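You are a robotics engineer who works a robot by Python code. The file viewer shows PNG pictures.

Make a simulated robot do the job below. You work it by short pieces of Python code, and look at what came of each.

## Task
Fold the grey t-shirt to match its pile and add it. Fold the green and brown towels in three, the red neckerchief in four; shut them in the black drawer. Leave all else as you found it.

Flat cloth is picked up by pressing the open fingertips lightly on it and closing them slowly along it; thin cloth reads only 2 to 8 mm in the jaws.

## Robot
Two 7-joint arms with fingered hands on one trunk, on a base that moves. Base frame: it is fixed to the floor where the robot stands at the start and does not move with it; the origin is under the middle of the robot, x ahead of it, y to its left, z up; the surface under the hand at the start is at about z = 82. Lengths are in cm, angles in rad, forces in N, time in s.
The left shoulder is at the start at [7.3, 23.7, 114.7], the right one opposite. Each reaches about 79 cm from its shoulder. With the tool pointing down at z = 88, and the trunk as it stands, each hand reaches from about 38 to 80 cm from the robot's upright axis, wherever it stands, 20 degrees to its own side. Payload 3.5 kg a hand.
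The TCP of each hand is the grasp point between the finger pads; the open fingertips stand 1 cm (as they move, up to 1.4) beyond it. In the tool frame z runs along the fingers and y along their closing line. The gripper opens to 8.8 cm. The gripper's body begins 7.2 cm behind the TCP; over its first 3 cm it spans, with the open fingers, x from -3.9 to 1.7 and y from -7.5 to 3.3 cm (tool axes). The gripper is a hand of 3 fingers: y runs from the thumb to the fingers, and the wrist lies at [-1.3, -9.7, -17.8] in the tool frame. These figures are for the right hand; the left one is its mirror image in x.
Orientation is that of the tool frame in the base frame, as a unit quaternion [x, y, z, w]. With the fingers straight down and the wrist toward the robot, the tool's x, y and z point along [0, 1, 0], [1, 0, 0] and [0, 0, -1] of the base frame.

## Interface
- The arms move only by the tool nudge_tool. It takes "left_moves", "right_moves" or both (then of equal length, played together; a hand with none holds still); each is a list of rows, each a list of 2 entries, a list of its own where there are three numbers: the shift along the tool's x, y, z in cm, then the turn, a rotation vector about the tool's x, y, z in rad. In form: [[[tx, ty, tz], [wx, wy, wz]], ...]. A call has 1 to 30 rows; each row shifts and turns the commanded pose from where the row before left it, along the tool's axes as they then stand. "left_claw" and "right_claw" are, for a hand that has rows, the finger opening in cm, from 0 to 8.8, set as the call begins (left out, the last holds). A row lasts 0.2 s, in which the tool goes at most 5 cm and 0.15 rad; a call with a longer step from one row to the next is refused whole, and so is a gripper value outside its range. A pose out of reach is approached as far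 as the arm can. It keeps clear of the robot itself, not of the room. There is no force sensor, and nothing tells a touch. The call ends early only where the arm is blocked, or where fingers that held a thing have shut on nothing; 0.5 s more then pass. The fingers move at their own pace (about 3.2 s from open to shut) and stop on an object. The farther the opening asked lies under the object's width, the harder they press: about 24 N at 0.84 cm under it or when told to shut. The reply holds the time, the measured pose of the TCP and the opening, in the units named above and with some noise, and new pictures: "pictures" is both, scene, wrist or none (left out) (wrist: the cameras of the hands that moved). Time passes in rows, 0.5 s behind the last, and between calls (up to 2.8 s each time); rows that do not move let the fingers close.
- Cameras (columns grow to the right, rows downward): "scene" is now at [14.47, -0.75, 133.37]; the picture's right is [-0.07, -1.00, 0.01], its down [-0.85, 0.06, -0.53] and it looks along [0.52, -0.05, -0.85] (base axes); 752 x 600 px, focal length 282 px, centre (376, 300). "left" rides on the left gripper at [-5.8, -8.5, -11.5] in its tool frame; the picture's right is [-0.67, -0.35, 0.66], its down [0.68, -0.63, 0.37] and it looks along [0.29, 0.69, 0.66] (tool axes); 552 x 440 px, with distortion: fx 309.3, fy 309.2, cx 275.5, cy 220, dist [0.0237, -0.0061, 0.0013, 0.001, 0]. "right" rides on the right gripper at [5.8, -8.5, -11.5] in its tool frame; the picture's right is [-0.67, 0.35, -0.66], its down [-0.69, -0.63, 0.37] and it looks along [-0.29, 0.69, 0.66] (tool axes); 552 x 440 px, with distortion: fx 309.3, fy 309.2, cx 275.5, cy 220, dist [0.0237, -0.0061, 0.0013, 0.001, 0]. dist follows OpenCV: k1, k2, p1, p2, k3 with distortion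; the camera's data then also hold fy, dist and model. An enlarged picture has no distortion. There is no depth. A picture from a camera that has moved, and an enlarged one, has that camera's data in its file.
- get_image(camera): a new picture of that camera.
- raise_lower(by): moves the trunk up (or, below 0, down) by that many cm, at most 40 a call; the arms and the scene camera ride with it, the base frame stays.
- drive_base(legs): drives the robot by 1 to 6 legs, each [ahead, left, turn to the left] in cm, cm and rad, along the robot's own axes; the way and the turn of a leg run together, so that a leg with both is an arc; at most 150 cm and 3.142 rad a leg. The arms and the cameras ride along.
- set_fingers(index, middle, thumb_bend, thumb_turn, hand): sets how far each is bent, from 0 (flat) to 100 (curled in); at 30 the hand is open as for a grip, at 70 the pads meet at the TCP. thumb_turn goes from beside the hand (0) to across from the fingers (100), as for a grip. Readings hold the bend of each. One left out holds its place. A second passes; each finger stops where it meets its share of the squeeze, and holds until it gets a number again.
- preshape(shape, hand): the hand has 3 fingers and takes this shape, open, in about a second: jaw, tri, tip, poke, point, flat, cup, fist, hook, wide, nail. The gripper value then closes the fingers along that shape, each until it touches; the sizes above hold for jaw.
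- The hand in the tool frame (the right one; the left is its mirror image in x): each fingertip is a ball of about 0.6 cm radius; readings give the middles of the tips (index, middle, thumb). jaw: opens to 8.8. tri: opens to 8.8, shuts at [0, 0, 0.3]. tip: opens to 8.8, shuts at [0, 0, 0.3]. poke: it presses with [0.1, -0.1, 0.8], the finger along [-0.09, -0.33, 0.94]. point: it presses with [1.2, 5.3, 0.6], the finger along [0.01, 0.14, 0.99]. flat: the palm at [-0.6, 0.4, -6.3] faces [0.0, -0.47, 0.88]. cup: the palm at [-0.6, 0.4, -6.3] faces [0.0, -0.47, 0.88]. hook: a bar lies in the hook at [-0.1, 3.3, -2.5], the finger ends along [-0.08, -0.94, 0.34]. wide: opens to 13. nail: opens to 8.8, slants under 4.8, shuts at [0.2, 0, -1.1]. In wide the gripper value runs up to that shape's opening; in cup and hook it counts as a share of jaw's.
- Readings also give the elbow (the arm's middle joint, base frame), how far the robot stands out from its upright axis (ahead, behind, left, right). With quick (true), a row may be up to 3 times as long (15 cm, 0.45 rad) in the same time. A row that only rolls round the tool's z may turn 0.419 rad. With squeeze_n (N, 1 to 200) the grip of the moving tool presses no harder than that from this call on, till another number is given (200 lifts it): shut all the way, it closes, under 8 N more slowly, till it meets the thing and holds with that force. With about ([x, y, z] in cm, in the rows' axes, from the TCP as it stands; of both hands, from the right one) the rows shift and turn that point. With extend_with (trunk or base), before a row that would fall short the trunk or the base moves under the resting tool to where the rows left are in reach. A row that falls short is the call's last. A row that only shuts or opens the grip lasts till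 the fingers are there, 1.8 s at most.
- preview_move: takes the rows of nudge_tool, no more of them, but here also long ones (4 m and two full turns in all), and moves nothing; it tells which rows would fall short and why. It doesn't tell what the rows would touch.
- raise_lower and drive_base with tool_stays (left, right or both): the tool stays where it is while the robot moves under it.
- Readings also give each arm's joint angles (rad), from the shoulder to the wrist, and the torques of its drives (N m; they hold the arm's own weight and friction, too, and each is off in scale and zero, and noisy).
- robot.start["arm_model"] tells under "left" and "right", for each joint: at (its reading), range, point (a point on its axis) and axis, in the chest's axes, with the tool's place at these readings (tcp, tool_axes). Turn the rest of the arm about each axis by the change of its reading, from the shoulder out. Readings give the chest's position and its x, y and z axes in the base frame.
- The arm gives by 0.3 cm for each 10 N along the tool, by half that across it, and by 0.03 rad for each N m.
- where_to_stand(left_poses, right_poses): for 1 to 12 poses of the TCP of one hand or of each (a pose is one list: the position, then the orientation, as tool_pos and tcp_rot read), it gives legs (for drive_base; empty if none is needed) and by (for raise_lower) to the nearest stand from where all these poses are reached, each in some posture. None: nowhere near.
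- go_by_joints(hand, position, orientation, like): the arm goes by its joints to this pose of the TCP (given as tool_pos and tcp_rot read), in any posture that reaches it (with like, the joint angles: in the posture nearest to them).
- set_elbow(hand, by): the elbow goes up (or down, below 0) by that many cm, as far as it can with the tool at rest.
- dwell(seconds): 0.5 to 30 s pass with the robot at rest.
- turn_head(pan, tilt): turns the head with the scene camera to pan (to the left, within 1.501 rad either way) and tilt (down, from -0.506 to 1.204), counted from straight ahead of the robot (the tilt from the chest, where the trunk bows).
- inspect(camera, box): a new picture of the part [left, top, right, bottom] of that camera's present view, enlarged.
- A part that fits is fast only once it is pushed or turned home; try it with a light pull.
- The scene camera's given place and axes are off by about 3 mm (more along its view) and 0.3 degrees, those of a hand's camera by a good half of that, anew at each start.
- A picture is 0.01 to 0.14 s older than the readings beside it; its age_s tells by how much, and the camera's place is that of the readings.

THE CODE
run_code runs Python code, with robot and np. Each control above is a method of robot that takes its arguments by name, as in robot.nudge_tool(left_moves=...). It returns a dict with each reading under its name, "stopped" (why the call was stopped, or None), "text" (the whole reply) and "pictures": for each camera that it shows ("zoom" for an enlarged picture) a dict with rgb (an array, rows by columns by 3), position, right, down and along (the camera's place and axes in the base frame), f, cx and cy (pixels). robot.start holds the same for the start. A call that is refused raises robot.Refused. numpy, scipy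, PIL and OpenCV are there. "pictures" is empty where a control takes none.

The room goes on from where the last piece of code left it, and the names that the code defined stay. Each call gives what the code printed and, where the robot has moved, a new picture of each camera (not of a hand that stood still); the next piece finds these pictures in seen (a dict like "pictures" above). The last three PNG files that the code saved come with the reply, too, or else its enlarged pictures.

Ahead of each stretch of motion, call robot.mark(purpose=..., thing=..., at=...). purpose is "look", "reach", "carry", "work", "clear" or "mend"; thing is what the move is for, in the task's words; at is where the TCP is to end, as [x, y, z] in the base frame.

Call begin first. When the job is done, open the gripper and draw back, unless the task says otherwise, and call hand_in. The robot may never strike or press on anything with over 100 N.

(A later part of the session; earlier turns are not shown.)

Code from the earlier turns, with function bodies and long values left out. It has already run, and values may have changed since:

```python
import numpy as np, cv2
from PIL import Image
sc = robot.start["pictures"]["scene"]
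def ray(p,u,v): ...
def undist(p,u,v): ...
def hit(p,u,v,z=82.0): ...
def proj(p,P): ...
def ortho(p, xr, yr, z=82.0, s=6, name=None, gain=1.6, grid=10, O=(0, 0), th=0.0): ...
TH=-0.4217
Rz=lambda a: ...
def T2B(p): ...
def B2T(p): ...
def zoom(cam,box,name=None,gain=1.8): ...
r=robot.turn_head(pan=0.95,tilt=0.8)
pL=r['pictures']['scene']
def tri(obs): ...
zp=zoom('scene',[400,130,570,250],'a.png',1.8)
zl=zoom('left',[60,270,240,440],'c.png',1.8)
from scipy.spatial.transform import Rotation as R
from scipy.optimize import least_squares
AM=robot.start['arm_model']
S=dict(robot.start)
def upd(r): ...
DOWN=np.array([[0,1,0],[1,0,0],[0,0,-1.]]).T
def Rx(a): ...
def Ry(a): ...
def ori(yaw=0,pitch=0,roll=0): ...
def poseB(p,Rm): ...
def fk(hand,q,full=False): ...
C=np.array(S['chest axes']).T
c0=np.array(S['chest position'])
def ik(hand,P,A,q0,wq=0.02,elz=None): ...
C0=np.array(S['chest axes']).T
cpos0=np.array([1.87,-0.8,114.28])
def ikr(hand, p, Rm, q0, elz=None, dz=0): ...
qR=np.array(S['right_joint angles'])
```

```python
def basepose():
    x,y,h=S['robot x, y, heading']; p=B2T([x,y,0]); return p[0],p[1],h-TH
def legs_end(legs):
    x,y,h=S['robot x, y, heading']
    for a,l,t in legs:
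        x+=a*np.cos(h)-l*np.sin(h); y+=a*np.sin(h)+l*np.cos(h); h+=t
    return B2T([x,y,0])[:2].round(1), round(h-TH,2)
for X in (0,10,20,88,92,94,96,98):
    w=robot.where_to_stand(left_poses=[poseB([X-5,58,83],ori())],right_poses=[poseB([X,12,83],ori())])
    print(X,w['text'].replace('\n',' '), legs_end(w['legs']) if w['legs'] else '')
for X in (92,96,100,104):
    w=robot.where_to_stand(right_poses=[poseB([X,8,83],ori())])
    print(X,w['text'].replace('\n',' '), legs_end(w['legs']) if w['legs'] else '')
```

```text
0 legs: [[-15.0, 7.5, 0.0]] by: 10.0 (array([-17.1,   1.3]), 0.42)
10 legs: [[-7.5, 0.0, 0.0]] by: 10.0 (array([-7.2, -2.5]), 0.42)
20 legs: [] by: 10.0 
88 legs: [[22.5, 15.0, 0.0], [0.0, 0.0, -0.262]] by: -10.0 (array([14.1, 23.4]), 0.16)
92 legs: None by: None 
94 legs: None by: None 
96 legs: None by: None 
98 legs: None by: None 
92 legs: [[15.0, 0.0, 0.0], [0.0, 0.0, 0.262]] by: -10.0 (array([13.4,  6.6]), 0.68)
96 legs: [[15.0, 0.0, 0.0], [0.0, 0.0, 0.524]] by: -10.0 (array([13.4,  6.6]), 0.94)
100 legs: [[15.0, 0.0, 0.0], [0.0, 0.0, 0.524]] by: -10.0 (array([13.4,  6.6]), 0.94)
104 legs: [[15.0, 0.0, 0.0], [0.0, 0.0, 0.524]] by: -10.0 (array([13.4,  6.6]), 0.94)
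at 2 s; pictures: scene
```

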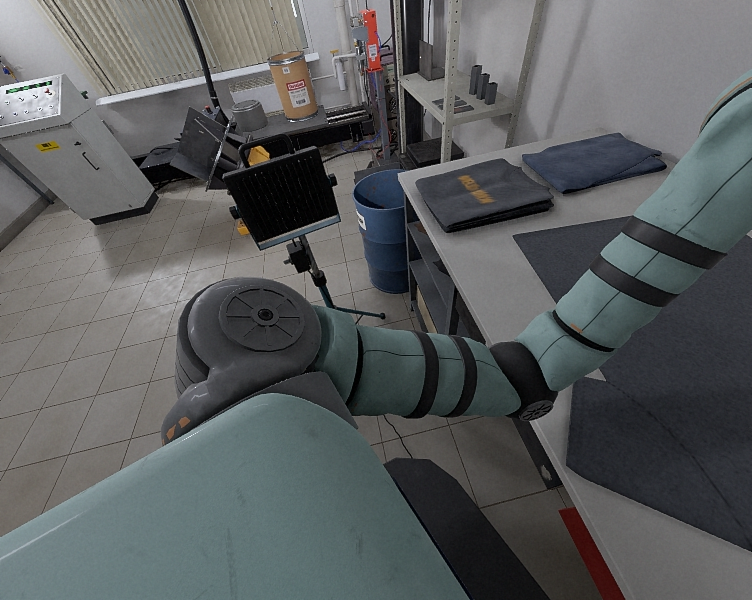

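```python
def leg_to(X,Y,hd=0.0):
    x,y,h=basepose(); d=Rz(-h)[:2,:2]@np.array([X-x,Y-y]); t=hd-h
    if abs(t)>1e-3:
        V=np.array([[np.sin(t)/t,-(1-np.cos(t))/t],[(1-np.cos(t))/t,np.sin(t)/t]]); d=np.linalg.solve(V,d)
    return [float(d[0]),float(d[1]),float(t)]
def tcp(h):
    return B2T(S[h+'_tool_pos']), Rz(-TH)@R.from_quat(S[h+'_tcp_rot']).as_matrix()
def rep():
    print('t',S['t'],'base',np.round(basepose(),3),'stopped',S.get('stopped'),'trunk',S['trunk travel left (down, up)'])
    for h in('left','right'):
        p,A=tcp(h); print(h,p.round(2),'y',A[:,1].round(2),'z',A[:,2].round(2),'gap',S[h+'_finger_gap'],'elbow',B2T(S[h+'_elbow']).round(0),'q',S[h+'_joint angles'])
def drive(X,Y,hd=0.0,**k):
    r=upd(robot.drive_base(legs=[leg_to(X,Y,hd)],**k)); return r
robot.mark(purpose="reach", thing="grey t-shirt", at=list(map(float,T2B([52,45,105]))))
r=drive(-6,38,0.0); pL2=r['pictures']['scene']; rep()
r=upd(robot.turn_head(pan=0.0,tilt=0.8)); p1=r['pictures']['scene']
Image.fromarray(pL2['rgb']).save('a.png')
ortho(p1,(15,125),(-55,120),name='o.png',s=6,th=TH)
```

```text
t 5.0 base [-5.8200e+00  3.7624e+01  1.5000e-02] stopped None trunk [-22.0, 23.4]
left [ 49.55  45.1  105.49] y [ 1.    0.01 -0.  ] z [-0.  0. -1.] gap 8.77 elbow [25. 51. 99.] q [1.155, -0.171, 0.082, 1.747, 0.96, -2.82, 1.41]
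right [ 41.54   8.65 103.22] y [ 1.    0.01 -0.  ] z [-0.  0. -1.] gap 8.77 elbow [ 16. -11. 105.] q [0.733, 1.119, -0.093, 2.196, 1.785, -2.168, 1.539]
at 7 s; pictures: scene, right, left, a.png, o.png
```

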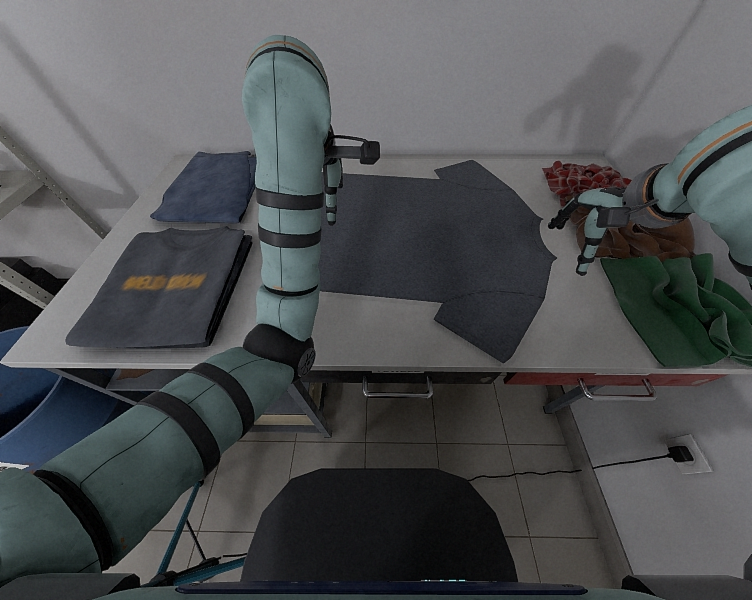

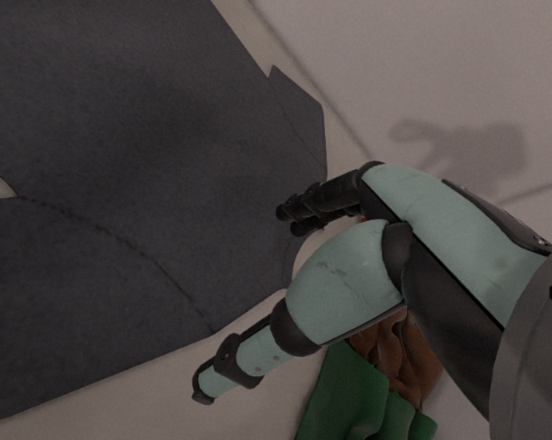

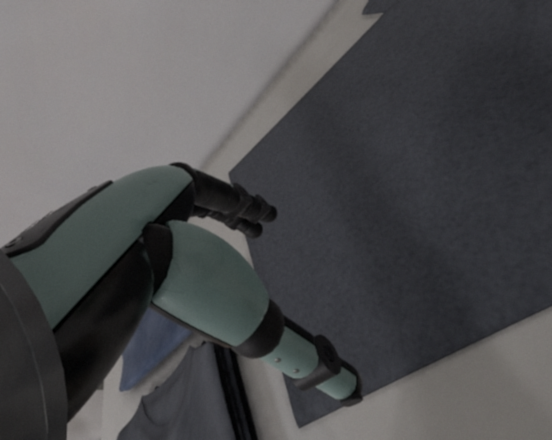

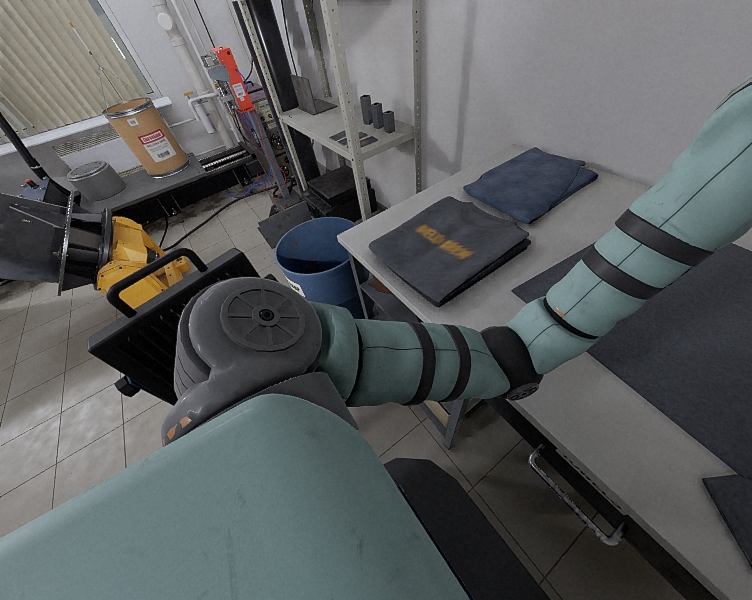

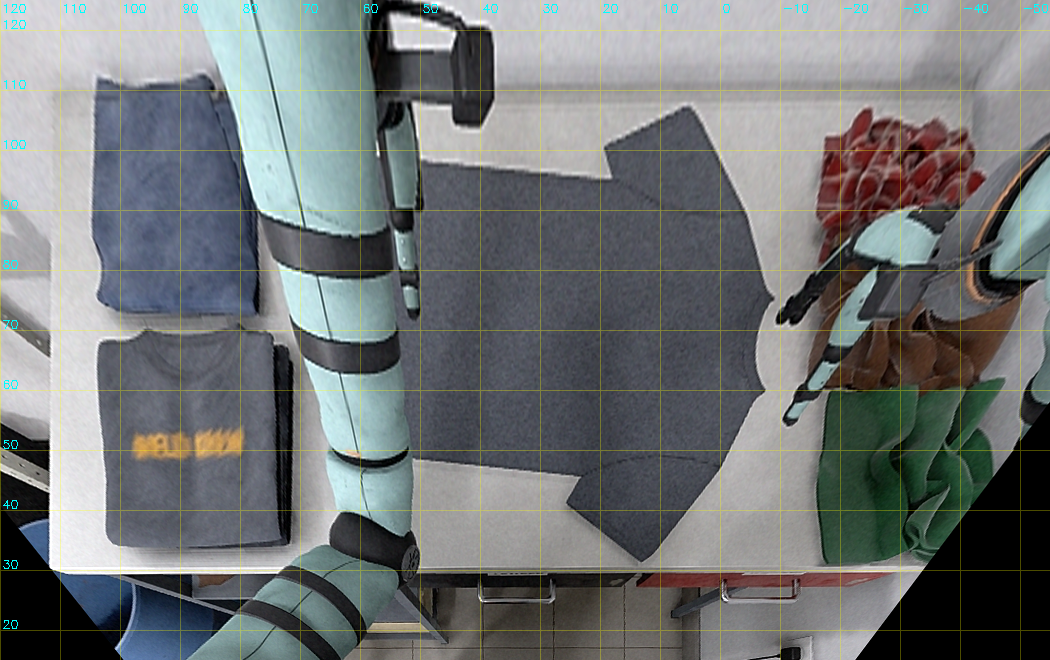

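```python
print('lamp corner TR',B2T(tri([(pL,318,146),(pL2,240,249)])).round(0),'TL',B2T(tri([(pL,224,176),(pL2,88,346)])).round(0))
print('knob',B2T(tri([(pL,236,212),(pL2,126,385)])).round(0))
print('foot',B2T(tri([(pL,383,316),(sc,238,462)])).round(0))
print('base corner',B2T(hit(p1,320,469,30)), B2T(hit(p1,320,469,45)))
for a,b in [((367,353),(504,363)),((329,295),(434,318)),((495,273),(556,259)),((509,230),(542,219)),((476,151),(472,160))]:
    print(B2T(tri([(sc,*a),(p1,*b)])).round(1))
zd=zoom('scene',[290,350,520,450],'a.png',2.5)
zs=zoom('scene',[410,230,580,375],'b.png',1.8)
zl=zoom('left',[240,330,400,440],'c.png',1.8)
print(zd['rgb'].shape)
```

```text
lamp corner TR [  5.  93. 104.] TL [-20.  87. 104.]
knob [-21.  85.  95.]
foot [ 11.   5. 138.]
base corner [17.18012567 55.51770386 30.        ] [15.9904415  52.91954365 45.        ]
[31.3 13.1 82.4]
[41.1 25.6 82.4]
[59.6 -7.3 82. ]
[75.  -8.8 82. ]
[107.5   5.   81.8]
(600, 752, 3)
at 7 s; pictures: a.png, b.png, c.png
```

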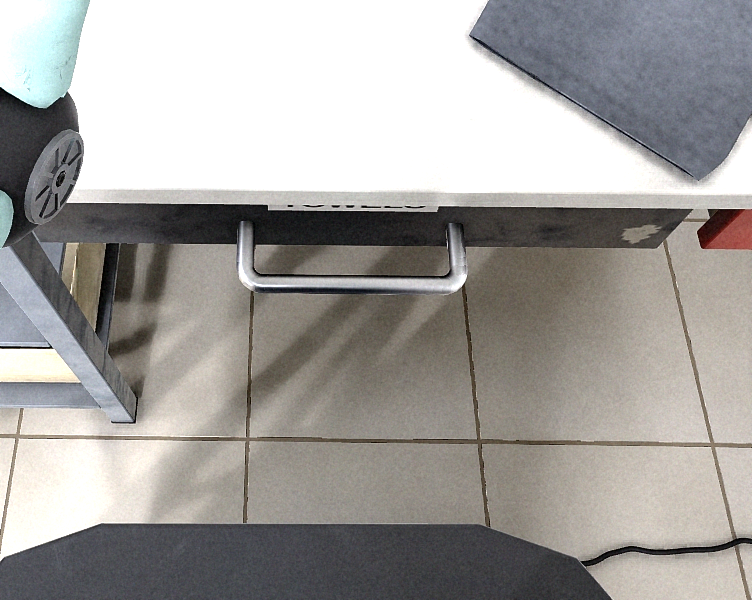

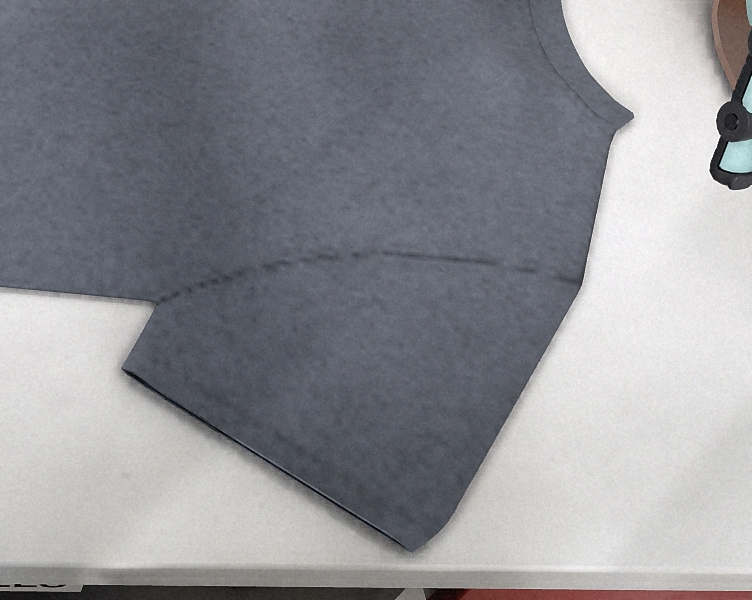

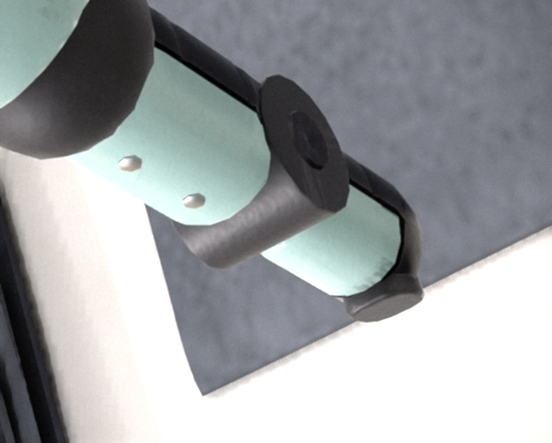

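```python
zt=zoom('scene',[120,460,300,600],'a.png',2.5)
print('foot1',B2T(hit(p1,198,483,1)).round(1))
ortho(p1,(-40,60),(-50,130),name='o.png',s=5,th=TH,z=1,gain=2.2)
ortho(sc,(-40,60),(-50,130),name='o2.png',s=5,th=TH,z=1,gain=2.2)
```

```text
foot1 [ 14.1 108.2   1. ]
at 7 s; pictures: a.png, o.png, o2.png
```

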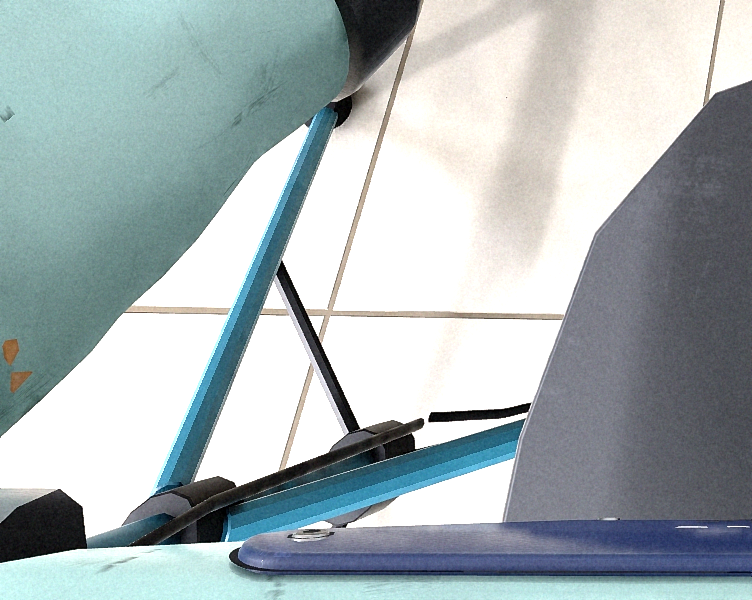

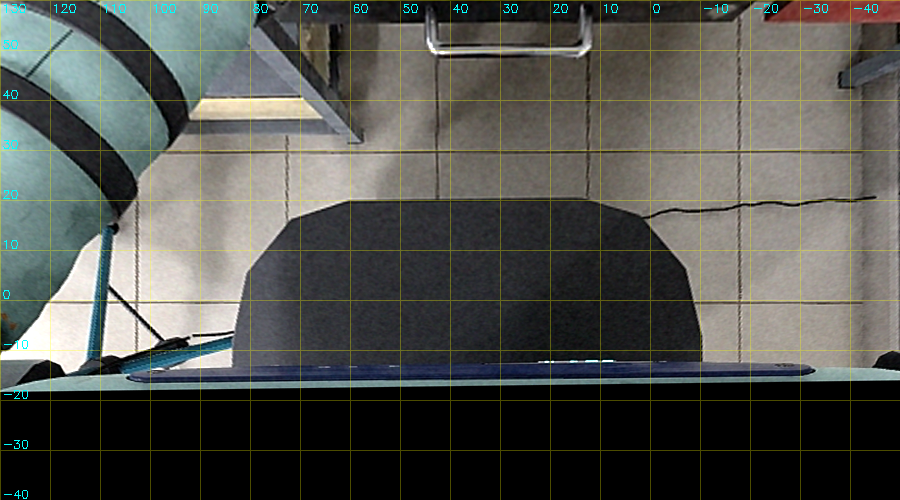

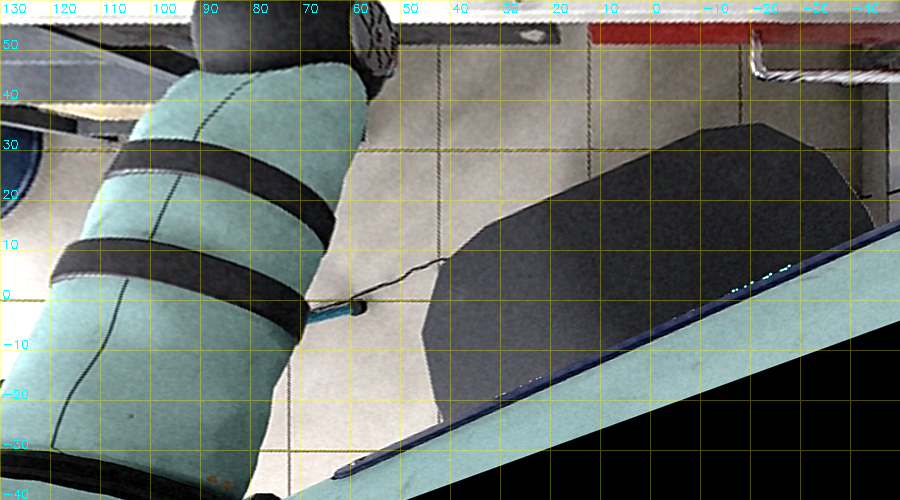

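```python
def crop(p,box,k=4,gain=2.5):
    a=p['rgb'][box[1]:box[3],box[0]:box[2]]
    a=cv2.resize(a,None,fx=k,fy=k,interpolation=cv2.INTER_CUBIC)
    return np.clip(a.astype(float)*gain,0,255).astype(np.uint8)
Image.fromarray(crop(pL2,(360,430,580,600))).save('a.png')
# outline of the dark body in the robot's axes for trial heights, from both head poses
bx,by,bh=basepose()
def rel(P): q=B2T(P)-[bx,by,0]; return (Rz(-bh)@q).round(1)
for z in (20,40,60,70,80):
    print(z,[rel(hit(p1,u,v,z))[:2] for u,v in [(320,469),(291,478),(262,514),(240,581)]],'|',[rel(hit(pL2,u,v,z))[:2] for u,v in [(429,460),(398,458),(384,464),(548,597)]])
# pole: two hubs
print('hub',B2T(tri([(zt,180,500),(pL,323,283)])).round(0))
print(B2T(tri([(zt,180,500),(sc,12,430)])).round(0))
```

```text
20 [array([24.1, 19.3]), array([21.4, 28.9]), array([11.6, 36.5]), array([-3.8, 39.3])] | [array([26.6, 19. ]), array([18.2, 26.1]), array([13.1, 27.6]), array([ 29.7, -24.2])]
40 [array([22.4, 15.8]), array([20.3, 23.8]), array([12.2, 30.1]), array([-0.6, 32.4])] | [array([23.9, 16.7]), array([17. , 22.6]), array([12.8, 23.8]), array([ 26.5, -18.9])]
60 [array([20.8, 12.4]), array([19.1, 18.6]), array([12.7, 23.6]), array([ 2.7, 25.4])] | [array([21.3, 14.4]), array([15.9, 19.1]), array([12.5, 20.1]), array([ 23.3, -13.6])]
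70 [array([20. , 10.7]), array([18.5, 16.1]), array([13. , 20.4]), array([ 4.3, 21.9])] | [array([19.9, 13.3]), array([15.3, 17.3]), array([12.3, 18.2]), array([ 21.7, -11. ])]
80 [array([19.2,  9. ]), array([17.9, 13.5]), array([13.3, 17.1]), array([ 6. , 18.4])] | [array([18.6, 12.2]), array([14.7, 15.6]), array([12.2, 16.3]), array([20.1, -8.4])]
hub [-1. 68. 78.]
[-1. 68. 78.]
at 7 s; pictures: a.png
```

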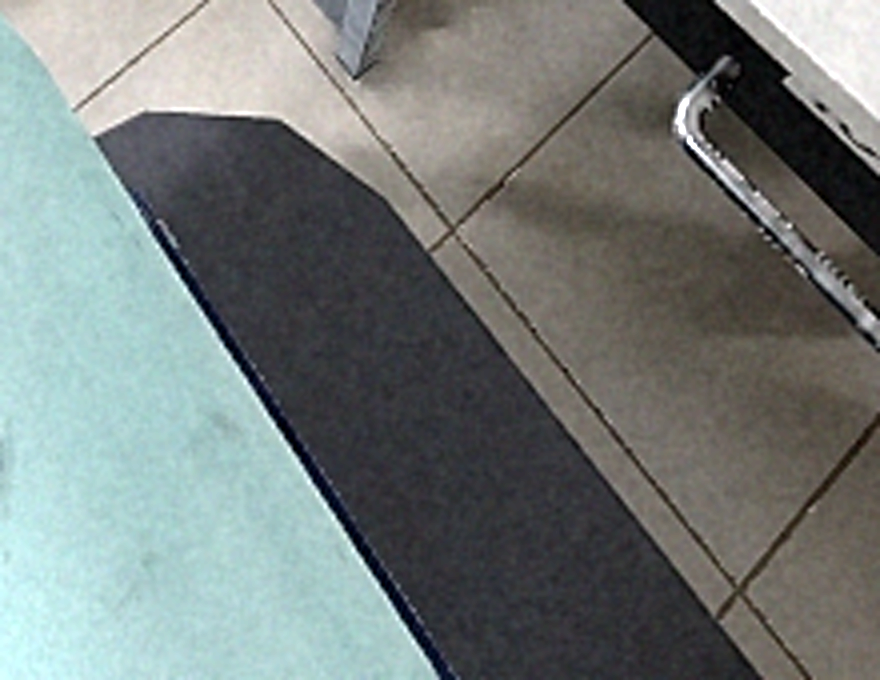

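```python
pl=robot.get_image(camera='left')['pictures']['left']
zc=82.3
hemN=B2T(hit(zl,203,394,zc))[:2]; hemF=B2T(hit(pl,229,175,zc))[:2]
pts={k:B2T(hit(zs,*v,zc))[:2] for k,v in dict(tip=(413,551),tip2=(447,522),cuff=(122,369),pit=(158,302),sh=(582,284),neck=(634,117)).items()}
print(hemN,hemF,pts)
pitF=B2T(hit(p1,440,179,zc))[:2]; neckF=B2T(hit(p1,542,219,zc))[:2]; tipF=B2T(hit(p1,472,160,zc))[:2]; cuffF=B2T(hit(p1,435,169,zc))[:2]
print(pitF,neckF,tipF,cuffF)
n0=(pts['neck']+neckF)/2; h0=(hemN+hemF)/2; uax=(h0-n0)/np.linalg.norm(h0-n0); vax=np.array([uax[1],-uax[0]])
print('len',np.linalg.norm(h0-n0),uax,vax)
for k,p in dict(pts,hemN=hemN,hemF=hemF,pitF=pitF,neckF=neckF,tipF=tipF,cuffF=cuffF).items(): print(k,round((p-n0)@uax,1),round((p-n0)@vax,1))
def chest():
    return Rz(-TH)@np.array(S['chest axes']).T, B2T(S['chest position'])
def simpath(hand,poses,q0=None,base=None,verbose=True):
    C,c=chest()
    if base is not None:
        bx,by,bh=basepose(); D=Rz(base[2]-bh); c=D@(c-[bx,by,0])+[base[0],base[1],0]; C=D@C
    q=np.array(S[hand+'_joint angles'] if q0 is None else q0)
    for p,A in poses:
        q,e,ea,pp=ik(hand,C.T@(np.array(p)-c),C.T@A,q)
        if verbose: print(hand,np.round(p,1),'q',q.round(2),'err',round(e,1),round(ea,2),'elbow',(C@pp[3]+c).round(0))
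    return q
p,A=tcp('left')
simpath('left',[(p+(np.array([52,62,83])-p)*s,ori(-0.1)) for s in np.linspace(0.2,1,5)])
p,A=tcp('right')
simpath('right',[(p+(np.array([34.5,14,83])-p)*s,ori(-0.1)) for s in np.linspace(0.2,1,5)])
```

```text
[49.73088288 64.77332021] [97.63905557 59.80137753] {'tip': array([31.10158399, 13.08595454]), 'tip2': array([32.58715044, 11.10327314]), 'cuff': array([40.94504104, 25.6427991 ]), 'pit': array([45.21151798, 23.2518314 ]), 'sh': array([4.66843836e+01, 5.64545371e-03]), 'neck': array([59.2903724 , -7.34960581])}
[94.39819742 17.89994987] [74.58766736 -8.54083883] [106.30033676   5.33927919] [100.37106792  18.86937512]
len 70.5558069073787 [0.09561154 0.99541872] [ 0.99541872 -0.09561154]
tip 17.5 -37.7
tip2 15.7 -36.0
cuff 30.9 -29.1
pit 29.0 -24.6
sh 6.0 -20.9
neck -0.1 -7.7
hemN 70.7 -24.1
hemF 70.4 24.1
pitF 28.4 24.9
neckF 0.1 7.7
tipF 17.0 37.9
cuffF 29.9 30.7
left [ 50.1  48.7 101. ] q [ 1.01 -0.01  0.02  1.79  1.01 -2.57  1.19] err 0.0 0.0 elbow [24. 57. 96.]
left [50.5 52.  96.5] q [ 0.88  0.1  -0.02  1.8   0.96 -2.36  1.06] err 0.0 0.0 elbow [22. 61. 93.]
left [51.  55.3 92. ] q [ 0.77  0.2  -0.03  1.78  0.91 -2.14  0.92] err 0.0 0.0 elbow [20. 64. 92.]
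left [51.5 58.7 87.5] q [ 0.68  0.27 -0.03  1.73  0.86 -1.92  0.78] err 0.0 0.0 elbow [18. 67. 90.]
left [52. 62. 83.] q [ 0.61  0.33 -0.03  1.64  0.82 -1.71  0.64] err 0.0 0.0 elbow [16. 69. 90.]
right [40.1  9.9 99.2] q [ 0.65  1.08 -0.17  2.28  1.64 -2.18  1.7 ] err 0.0 0.0 elbow [ 15. -11. 103.]
right [38.7 10.9 95.2] q [ 0.54  1.01 -0.21  2.34  1.48 -2.14  1.69] err 0.0 0.0 elbow [ 14. -10. 100.]
right [37.3 12.  91.1] q [ 0.44  0.95 -0.26  2.37  1.31 -2.07  1.66] err 0.0 0.0 elbow [12. -9. 97.]
right [35.9 13.  87.1] q [ 0.35  0.9  -0.34  2.38  1.11 -1.98  1.62] err 0.0 0.0 elbow [ 9. -9. 95.]
right [34.5 14.  83. ] q [ 0.27  0.86 -0.43  2.36  0.92 -1.87  1.58] err 0.0 0.0 elbow [ 7. -8. 94.]
at 7 s; pictures: none, as the robot has not moved
```

```python
from scipy.interpolate import CubicSpline, PchipInterpolator
from scipy.spatial.transform import Slerp
CMD={}
def sync(*hands):
    for h in hands or ('left','right'): CMD[h]=tcp(h)
def mkpath(start,wps,ts=None):
    P=np.array([start[0]]+[np.array(w[0],float) for w in wps]); As=[start[1]]
    for w in wps: As.append(As[-1] if (len(w)<2 or w[1] is None) else w[1])
    Rs=R.from_matrix(np.array(As))
    if ts is None:
        d=np.array([max(np.linalg.norm(P[i+1]-P[i]),25*(Rs[i].inv()*Rs[i+1]).magnitude(),1e-3) for i in range(len(wps))]); ts=np.r_[0,np.cumsum(d)]/d.sum()
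    f=PchipInterpolator(ts,P); g=Slerp(ts,Rs)
    return lambda s:(f(np.clip(s,0,1)),g(np.clip(s,0,1)).as_matrix())
def ease(t,e): return (1-e)*t+e*(3*t*t-2*t**3)
def rows_of(start,poses):
    out=[];p,A=start
    for p2,A2 in poses:
        out.append([list(map(float,A.T@(p2-p))),list(map(float,R.from_matrix(A.T@A2).as_rotvec()))]); p,A=p2,A2
    return out
def plan(L=None,Rr=None,step=3.5,n=None,ts=None,e=0.6,rot=0.13):
    fs={h:mkpath(CMD[h],w,ts) for h,w in(('left',L),('right',Rr)) if w}
    N=n or 1
    while True:
        po={h:[f(ease((i+1)/N,e)) for i in range(N)] for h,f in fs.items()}
        rows={h:rows_of(CMD[h],po[h]) for h in fs}
        if all(np.linalg.norm(a)<=(4.9 if n else step) and np.linalg.norm(b)<=(0.148 if n else rot) for h in rows for a,b in rows[h]): break
        N+=1
    return po,rows
def play(po,lc=None,rc=None,pictures=None,**k):
    N=len(next(iter(po.values())))
    for i in range(0,N,30):
        a={h+'_moves':rows_of(CMD[h],po[h][i:i+30]) for h in po}
        if lc is not None and 'left' in po: a['left_claw']=lc
        if rc is not None and 'right' in po: a['right_claw']=rc
        if pictures and i+30>=N: a['pictures']=pictures
        r=upd(robot.nudge_tool(**a,**k))
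        for h in po: CMD[h]=po[h][min(i+30,N)-1]
        bad=[h for h in po if np.linalg.norm(tcp(h)[0]-CMD[h][0])>1.2]
        if r['stopped'] or bad:
            print('!! STOP',r['stopped'],bad,[ (tcp(h)[0]-CMD[h][0]).round(1) for h in po]); print(r['text'][:400]); sync(*po.keys()); raise RuntimeError('stopped')
    return r
def move(L=None,Rr=None,lc=None,rc=None,step=3.5,n=None,ts=None,e=0.6,pictures=None,**k):
    po,rows=plan(L,Rr,step,n,ts,e)
    return play(po,lc,rc,pictures,**k)
def preview(L=None,Rr=None,ts=None):
    po,rows=plan(L,Rr,n=None,ts=ts,step=4.9,e=0)
    if len(next(iter(po.values())))>30:
        N=len(next(iter(po.values()))); idx=np.linspace(0,N-1,30).round().astype(int); rows={h:rows_of(CMD[h],[po[h][i] for i in idx]) for h in po}
    print(robot.preview_move(**{h+'_moves':rows[h] for h in rows})['text'])
def mark(purpose,thing,p): robot.mark(purpose=purpose,thing=thing,at=[float(x) for x in T2B(p)])
def uv(u,v,z): q=n0+u*uax+v*vax; return np.array([q[0],q[1],z])
def contact():
    for h in('left','right'):
        p,A=tcp(h); print(h,'dz',(p-CMD[h][0]).round(2),'z',p[2].round(2),'gap',S[h+'_finger_gap'],'tips',S[h+'_fingertips'],'tq',S[h+'_joint torques'])
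sync()
yw=-0.096
gL=uv(68.3,-20.7,84.6); gR=uv(18.2,-33.7,84.6); print(gL,gR)
mark('reach','grey t-shirt',gR)
move(L=[(gL+[0,-2,5],ori(yw)),(gL,)],Rr=[(gR+[0.5,0,5],ori(yw)),(gR,)],lc=4.6,rc=4.6,step=4)
rep(); contact()
```

```text
[52.86412049 62.02103531 84.6       ] [35.13353895 13.39350732 84.6       ]
t 9.6 base [-5.8160e+00  3.7615e+01  1.5000e-02] stopped None trunk [-22.0, 23.4]
left [52.75 62.05 84.75] y [ 1.   -0.09  0.  ] z [ 0.  0. -1.] gap 4.59 elbow [18. 72. 92.] q [0.661, 0.461, -0.14, 1.646, 0.927, -1.707, 0.771]
right [35.01 13.49 84.78] y [ 1.   -0.09  0.  ] z [ 0. -0. -1.] gap 4.53 elbow [ 8. -8. 94.] q [0.29, 0.874, -0.377, 2.388, 1.005, -1.93, 1.59]
left dz [-0.11  0.03  0.15] z 84.75 gap 4.59 tips [[-0.51, 2.95, 0.27], [0.83, 2.92, 0.41], [-0.04, -3.09, 0.17]] tq [14.34, 3.84, 4.19, 3.17, 0.08, 0.11, -0.05]
right dz [-0.13  0.1   0.18] z 84.78 gap 4.53 tips [[0.44, 2.91, 0.28], [-0.86, 2.92, 0.27], [-0.02, -3.03, 0.16]] tq [8.3, 3.81, 5.73, 2.39, -0.09, 0.05, -0.02]
at 10 s; pictures: scene, right, left
```

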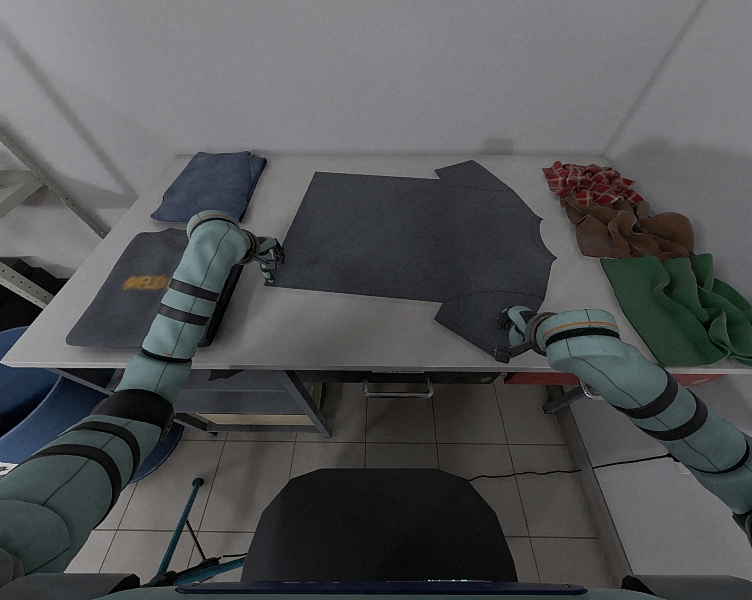

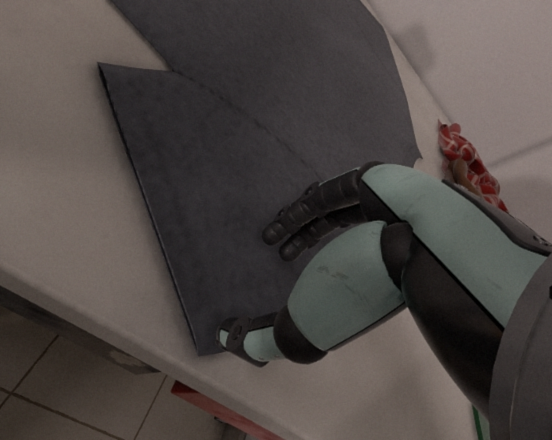

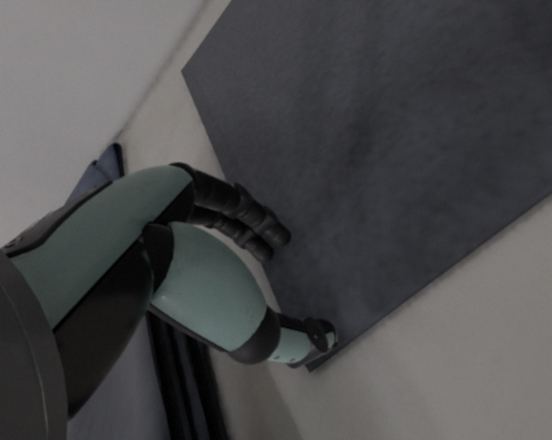

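```python
p2=seen['scene']; pr=seen['right']; pl=seen['left']
print(B2T(tri([(pr,197,356),(zs,413,551)])).round(2),B2T(tri([(pr,98,62),(zs,122,369)])).round(2),B2T(tri([(pl,308,372),(zl,203,394)])).round(2),B2T(tri([(pl,308,372),(p2,264,286)])).round(2))
zT=zoom('scene',[520,140,752,380])
zP=zoom('scene',[50,200,270,370])
def dz(hs,d,**k):
    return move(L=[(CMD['left'][0]+[0,0,d],)] if 'l' in hs else None,Rr=[(CMD['right'][0]+[0,0,d],)] if 'r' in hs else None,**k)
dz('lr',-1.6,n=2); contact()
```

```text
[31.7  12.79 80.9 ] [40.44 25.83 83.14] [49.84 65.02 82.11] [49.79 64.74 82.16]
left dz [-0.09  0.04  0.22] z 83.22 gap 4.59 tips [[-0.51, 2.95, 0.27], [0.83, 2.92, 0.41], [-0.04, -3.09, 0.17]] tq [13.13, 2.96, 3.69, 3.15, -0.04, 0.26, 0.0]
right dz [-0.14  0.07  0.24] z 83.24 gap 4.53 tips [[0.44, 2.91, 0.28], [-0.86, 2.92, 0.27], [-0.02, -3.03, 0.16]] tq [7.25, 4.49, 5.77, 2.77, -0.15, 0.13, -0.03]
at 10 s; pictures: scene, right, left, 043_zoom.png, 044_zoom.png
```

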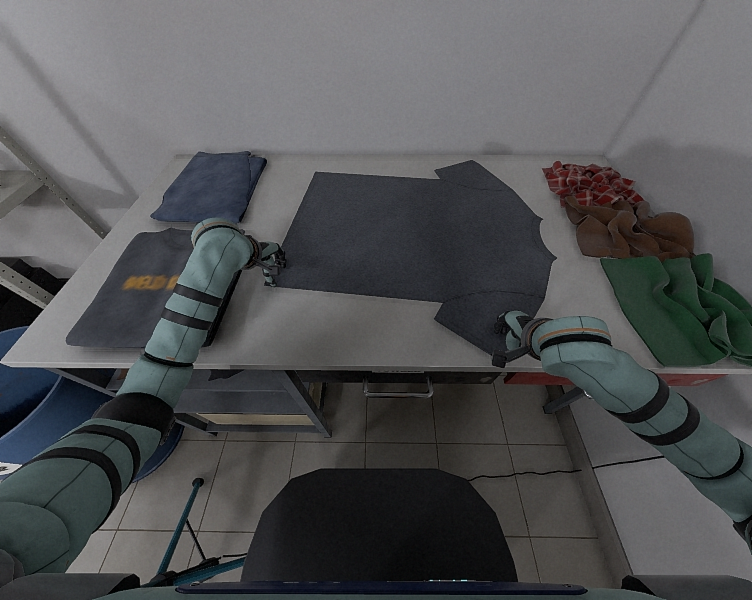

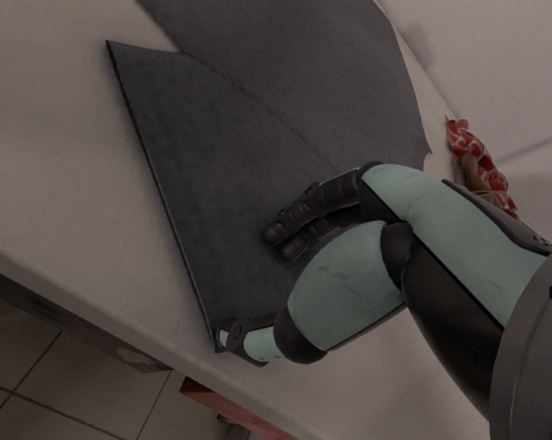

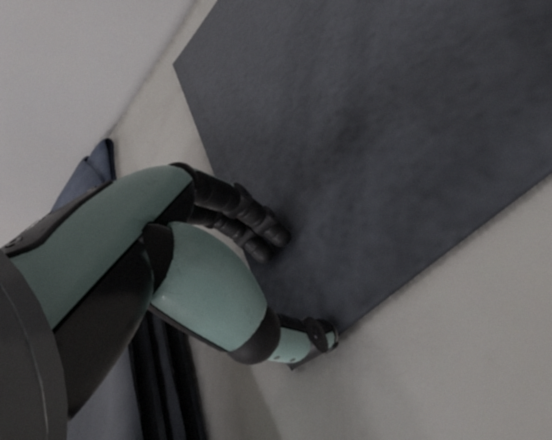

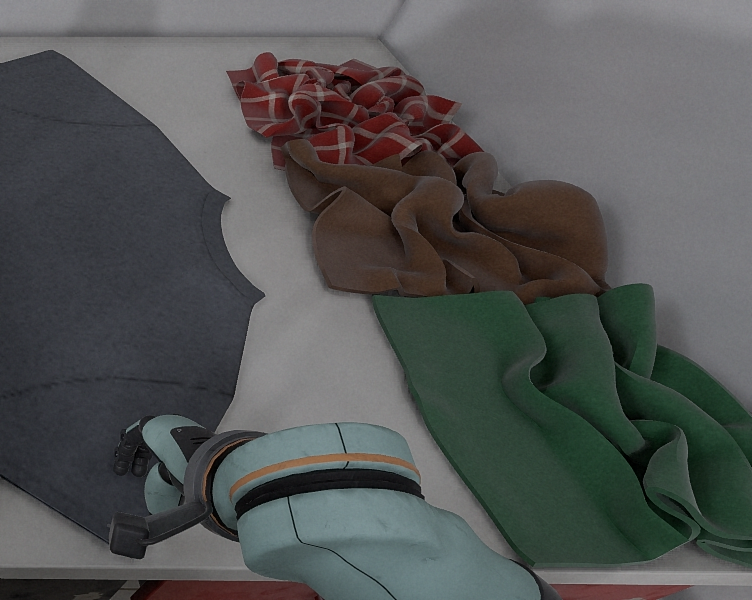

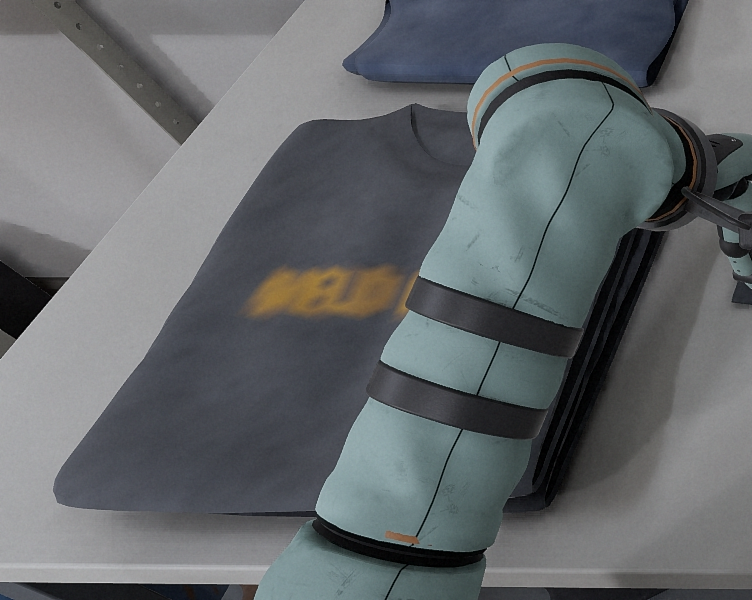

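```python
dz('lr',-0.35,n=1); contact()
zoom('right',[180,190,340,380],'a.png',2.5); zoom('left',[220,200,380,390],'b.png',2.5)
```

```text
left dz [-0.12  0.03  0.42] z 83.07 gap 4.59 tips [[-0.51, 2.95, 0.27], [0.83, 2.92, 0.41], [-0.04, -3.09, 0.17]] tq [11.37, 2.7, 2.6, 1.66, 0.17, -0.22, -0.04]
right dz [-0.18  0.11  0.4 ] z 83.05 gap 4.56 tips [[0.44, 2.91, 0.28], [-0.86, 2.92, 0.27], [-0.02, -3.03, 0.16]] tq [5.72, 3.54, 3.45, 1.51, 0.46, 0.05, -0.06]
at 11 s; pictures: scene, a.png, b.png
```

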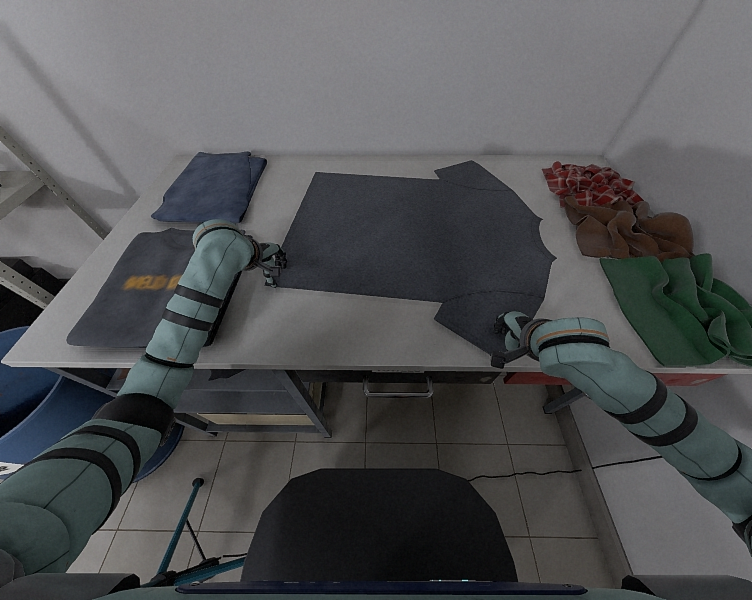

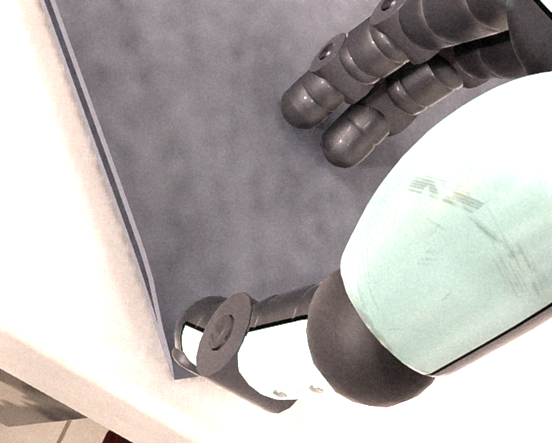

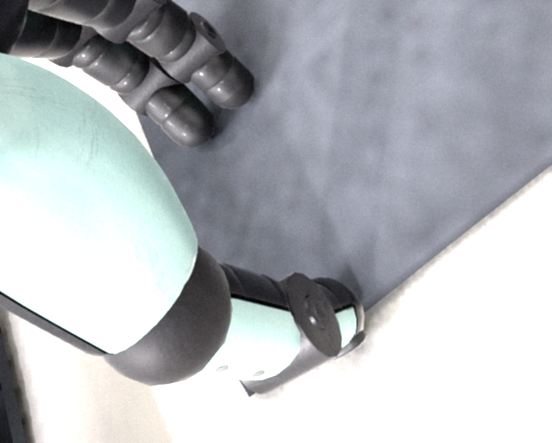

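```python
def claw(lc=None,rc=None,n=1,**k):
    a={}
    Z=[[[0,0,0],[0,0,0]]]*n
    if lc is not None: a.update(left_moves=Z,left_claw=lc)
    if rc is not None: a.update(right_moves=Z,right_claw=rc)
    return upd(robot.nudge_tool(**a,**k))
mark('work','grey t-shirt',CMD['right'][0])
r=claw(0,0); print(r['stopped']); contact()
zoom('right',[150,160,350,380],'a.png',2.5); zoom('left',[200,170,400,390],'b.png',2.5)
```

```text
None
left dz [-0.15  0.03  0.51] z 83.16 gap 0.0 tips [[-0.4, 0.36, 0.43], [0.79, 0.26, 0.33], [-0.03, -0.81, 0.42]] tq [10.05, 3.82, 3.12, 1.36, -0.08, -0.39, -0.13]
right dz [-0.19  0.11  0.48] z 83.13 gap 0.0 tips [[0.55, 0.3, 0.41], [-0.88, 0.17, 0.32], [-0.01, -0.94, 0.29]] tq [4.6, 3.88, 2.94, 1.2, 0.46, -0.04, -0.05]
at 14 s; pictures: scene, right, left, a.png, b.png
```

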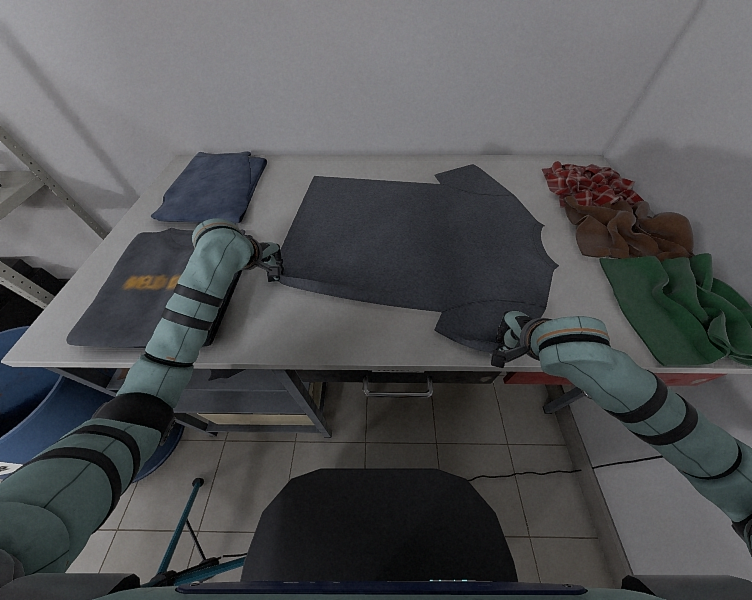

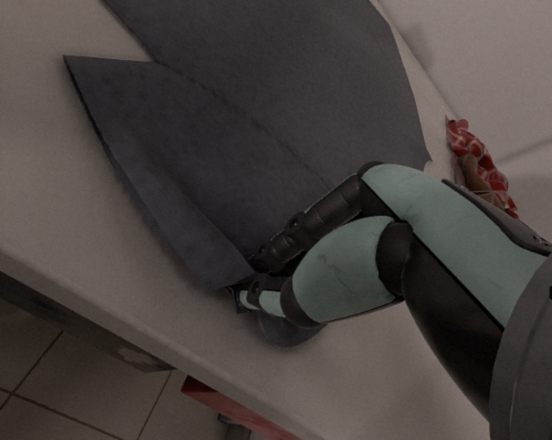

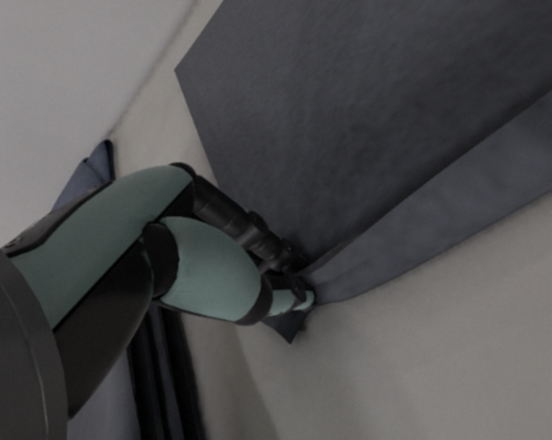

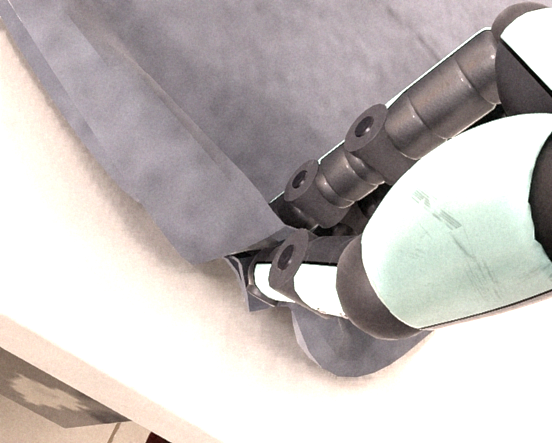

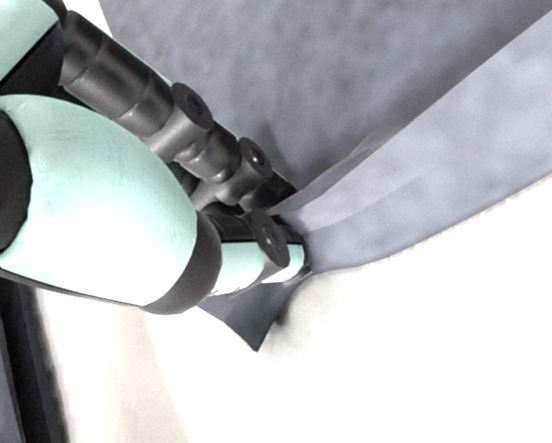

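```python
V3=np.r_[vax,0]; U3=np.r_[uax,0]; Z3=np.array([0,0,1.])
r=move(L=[(CMD['left'][0]+2*Z3-0.3*V3,),(CMD['left'][0]+3*Z3-3*V3,)],Rr=[(CMD['right'][0]+2*Z3-0.3*V3,),(CMD['right'][0]+3*Z3-3*V3,)],step=1.5); print(r['stopped']); contact()
zoom('right',[150,160,350,380],'a.png',2.5); zoom('left',[200,170,400,390],'b.png',2.5)
```

```text
None
left dz [-0.1   0.04  0.2 ] z 85.85 gap 0.0 tips [[-0.4, 0.36, 0.43], [0.79, 0.26, 0.33], [-0.07, -0.84, 0.32]] tq [13.07, 3.07, 3.72, 2.81, 0.07, 0.07, -0.01]
right dz [-0.09  0.13  0.21] z 85.86 gap 0.0 tips [[0.55, 0.3, 0.41], [-0.86, 0.04, 0.33], [-0.01, -0.94, 0.29]] tq [6.89, 4.47, 5.52, 2.63, -0.09, -0.05, -0.01]
at 16 s; pictures: scene, right, left, a.png, b.png
```

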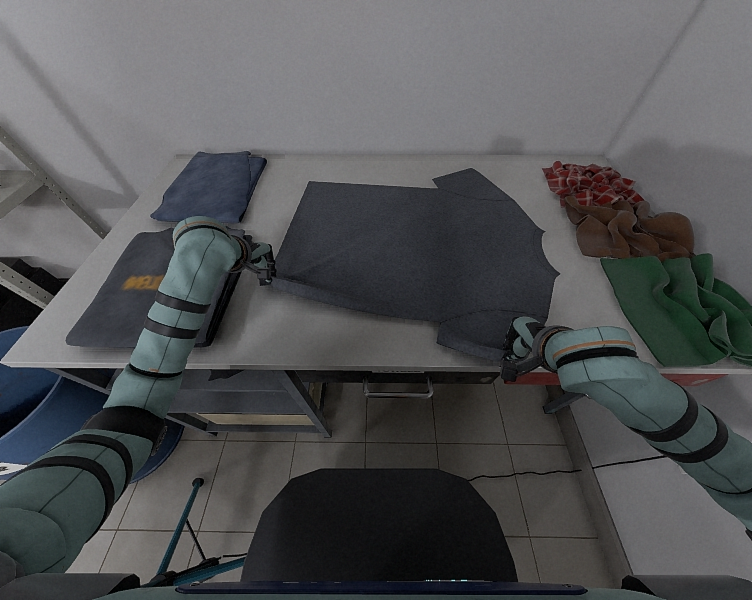

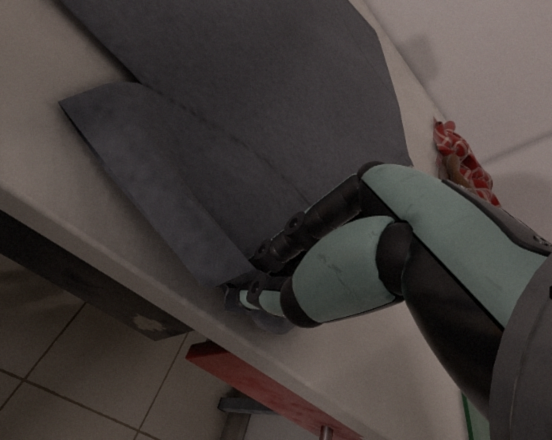

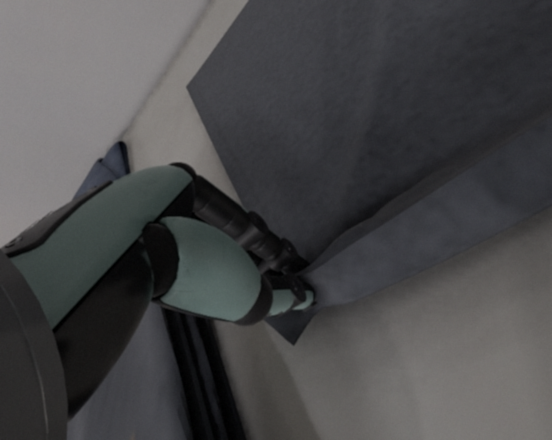

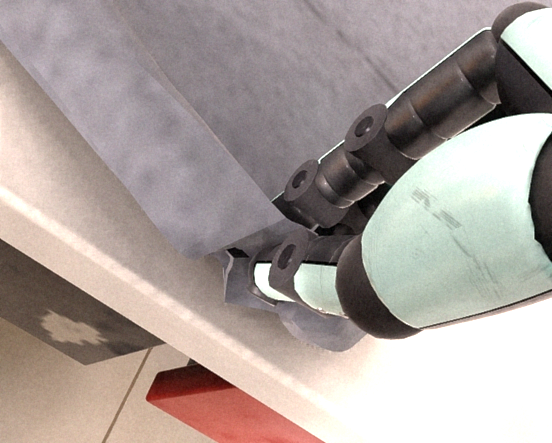

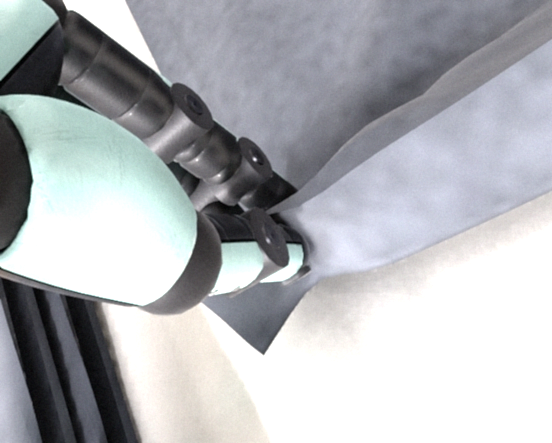

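```python
def top(xr=(20,112),yr=(-25,105),z=82.3,s=7,name='o.png',p=None,grid=10,gain=1.7):
    if p is None:
        cam=robot.get_image(camera='scene')['pictures']['scene']
        c=np.array([T2B([x,y,z]) for x in xr for y in yr]); q=proj(cam,c)
        b=[max(0,q[:,0].min()),max(0,q[:,1].min()),min(752,q[:,0].max()),min(600,q[:,1].max())]
        p=zoom('scene',b) if (b[2]-b[0]<700 and b[3]-b[1]<560) else cam
    ortho(p,xr,yr,z=z,s=s,name=name,th=TH,grid=grid,gain=gain); return p
pt=top(yr=(-20,80),s=8)
rep()
```

```text
t 15.5 base [-5.8160e+00  3.7615e+01  1.5000e-02] stopped None trunk [-22.0, 23.4]
left [49.78 62.35 85.85] y [ 0.99 -0.1   0.  ] z [ 0.  0. -1.] gap 0.0 elbow [16. 73. 91.] q [0.593, 0.48, -0.117, 1.794, 0.983, -1.805, 0.831]
right [32.06 13.81 85.86] y [ 1.  -0.1  0. ] z [ 0. -0. -1.] gap 0.0 elbow [ 6. -9. 94.] q [0.239, 0.888, -0.361, 2.501, 1.042, -2.021, 1.67]
at 17 s; pictures: o.png
```

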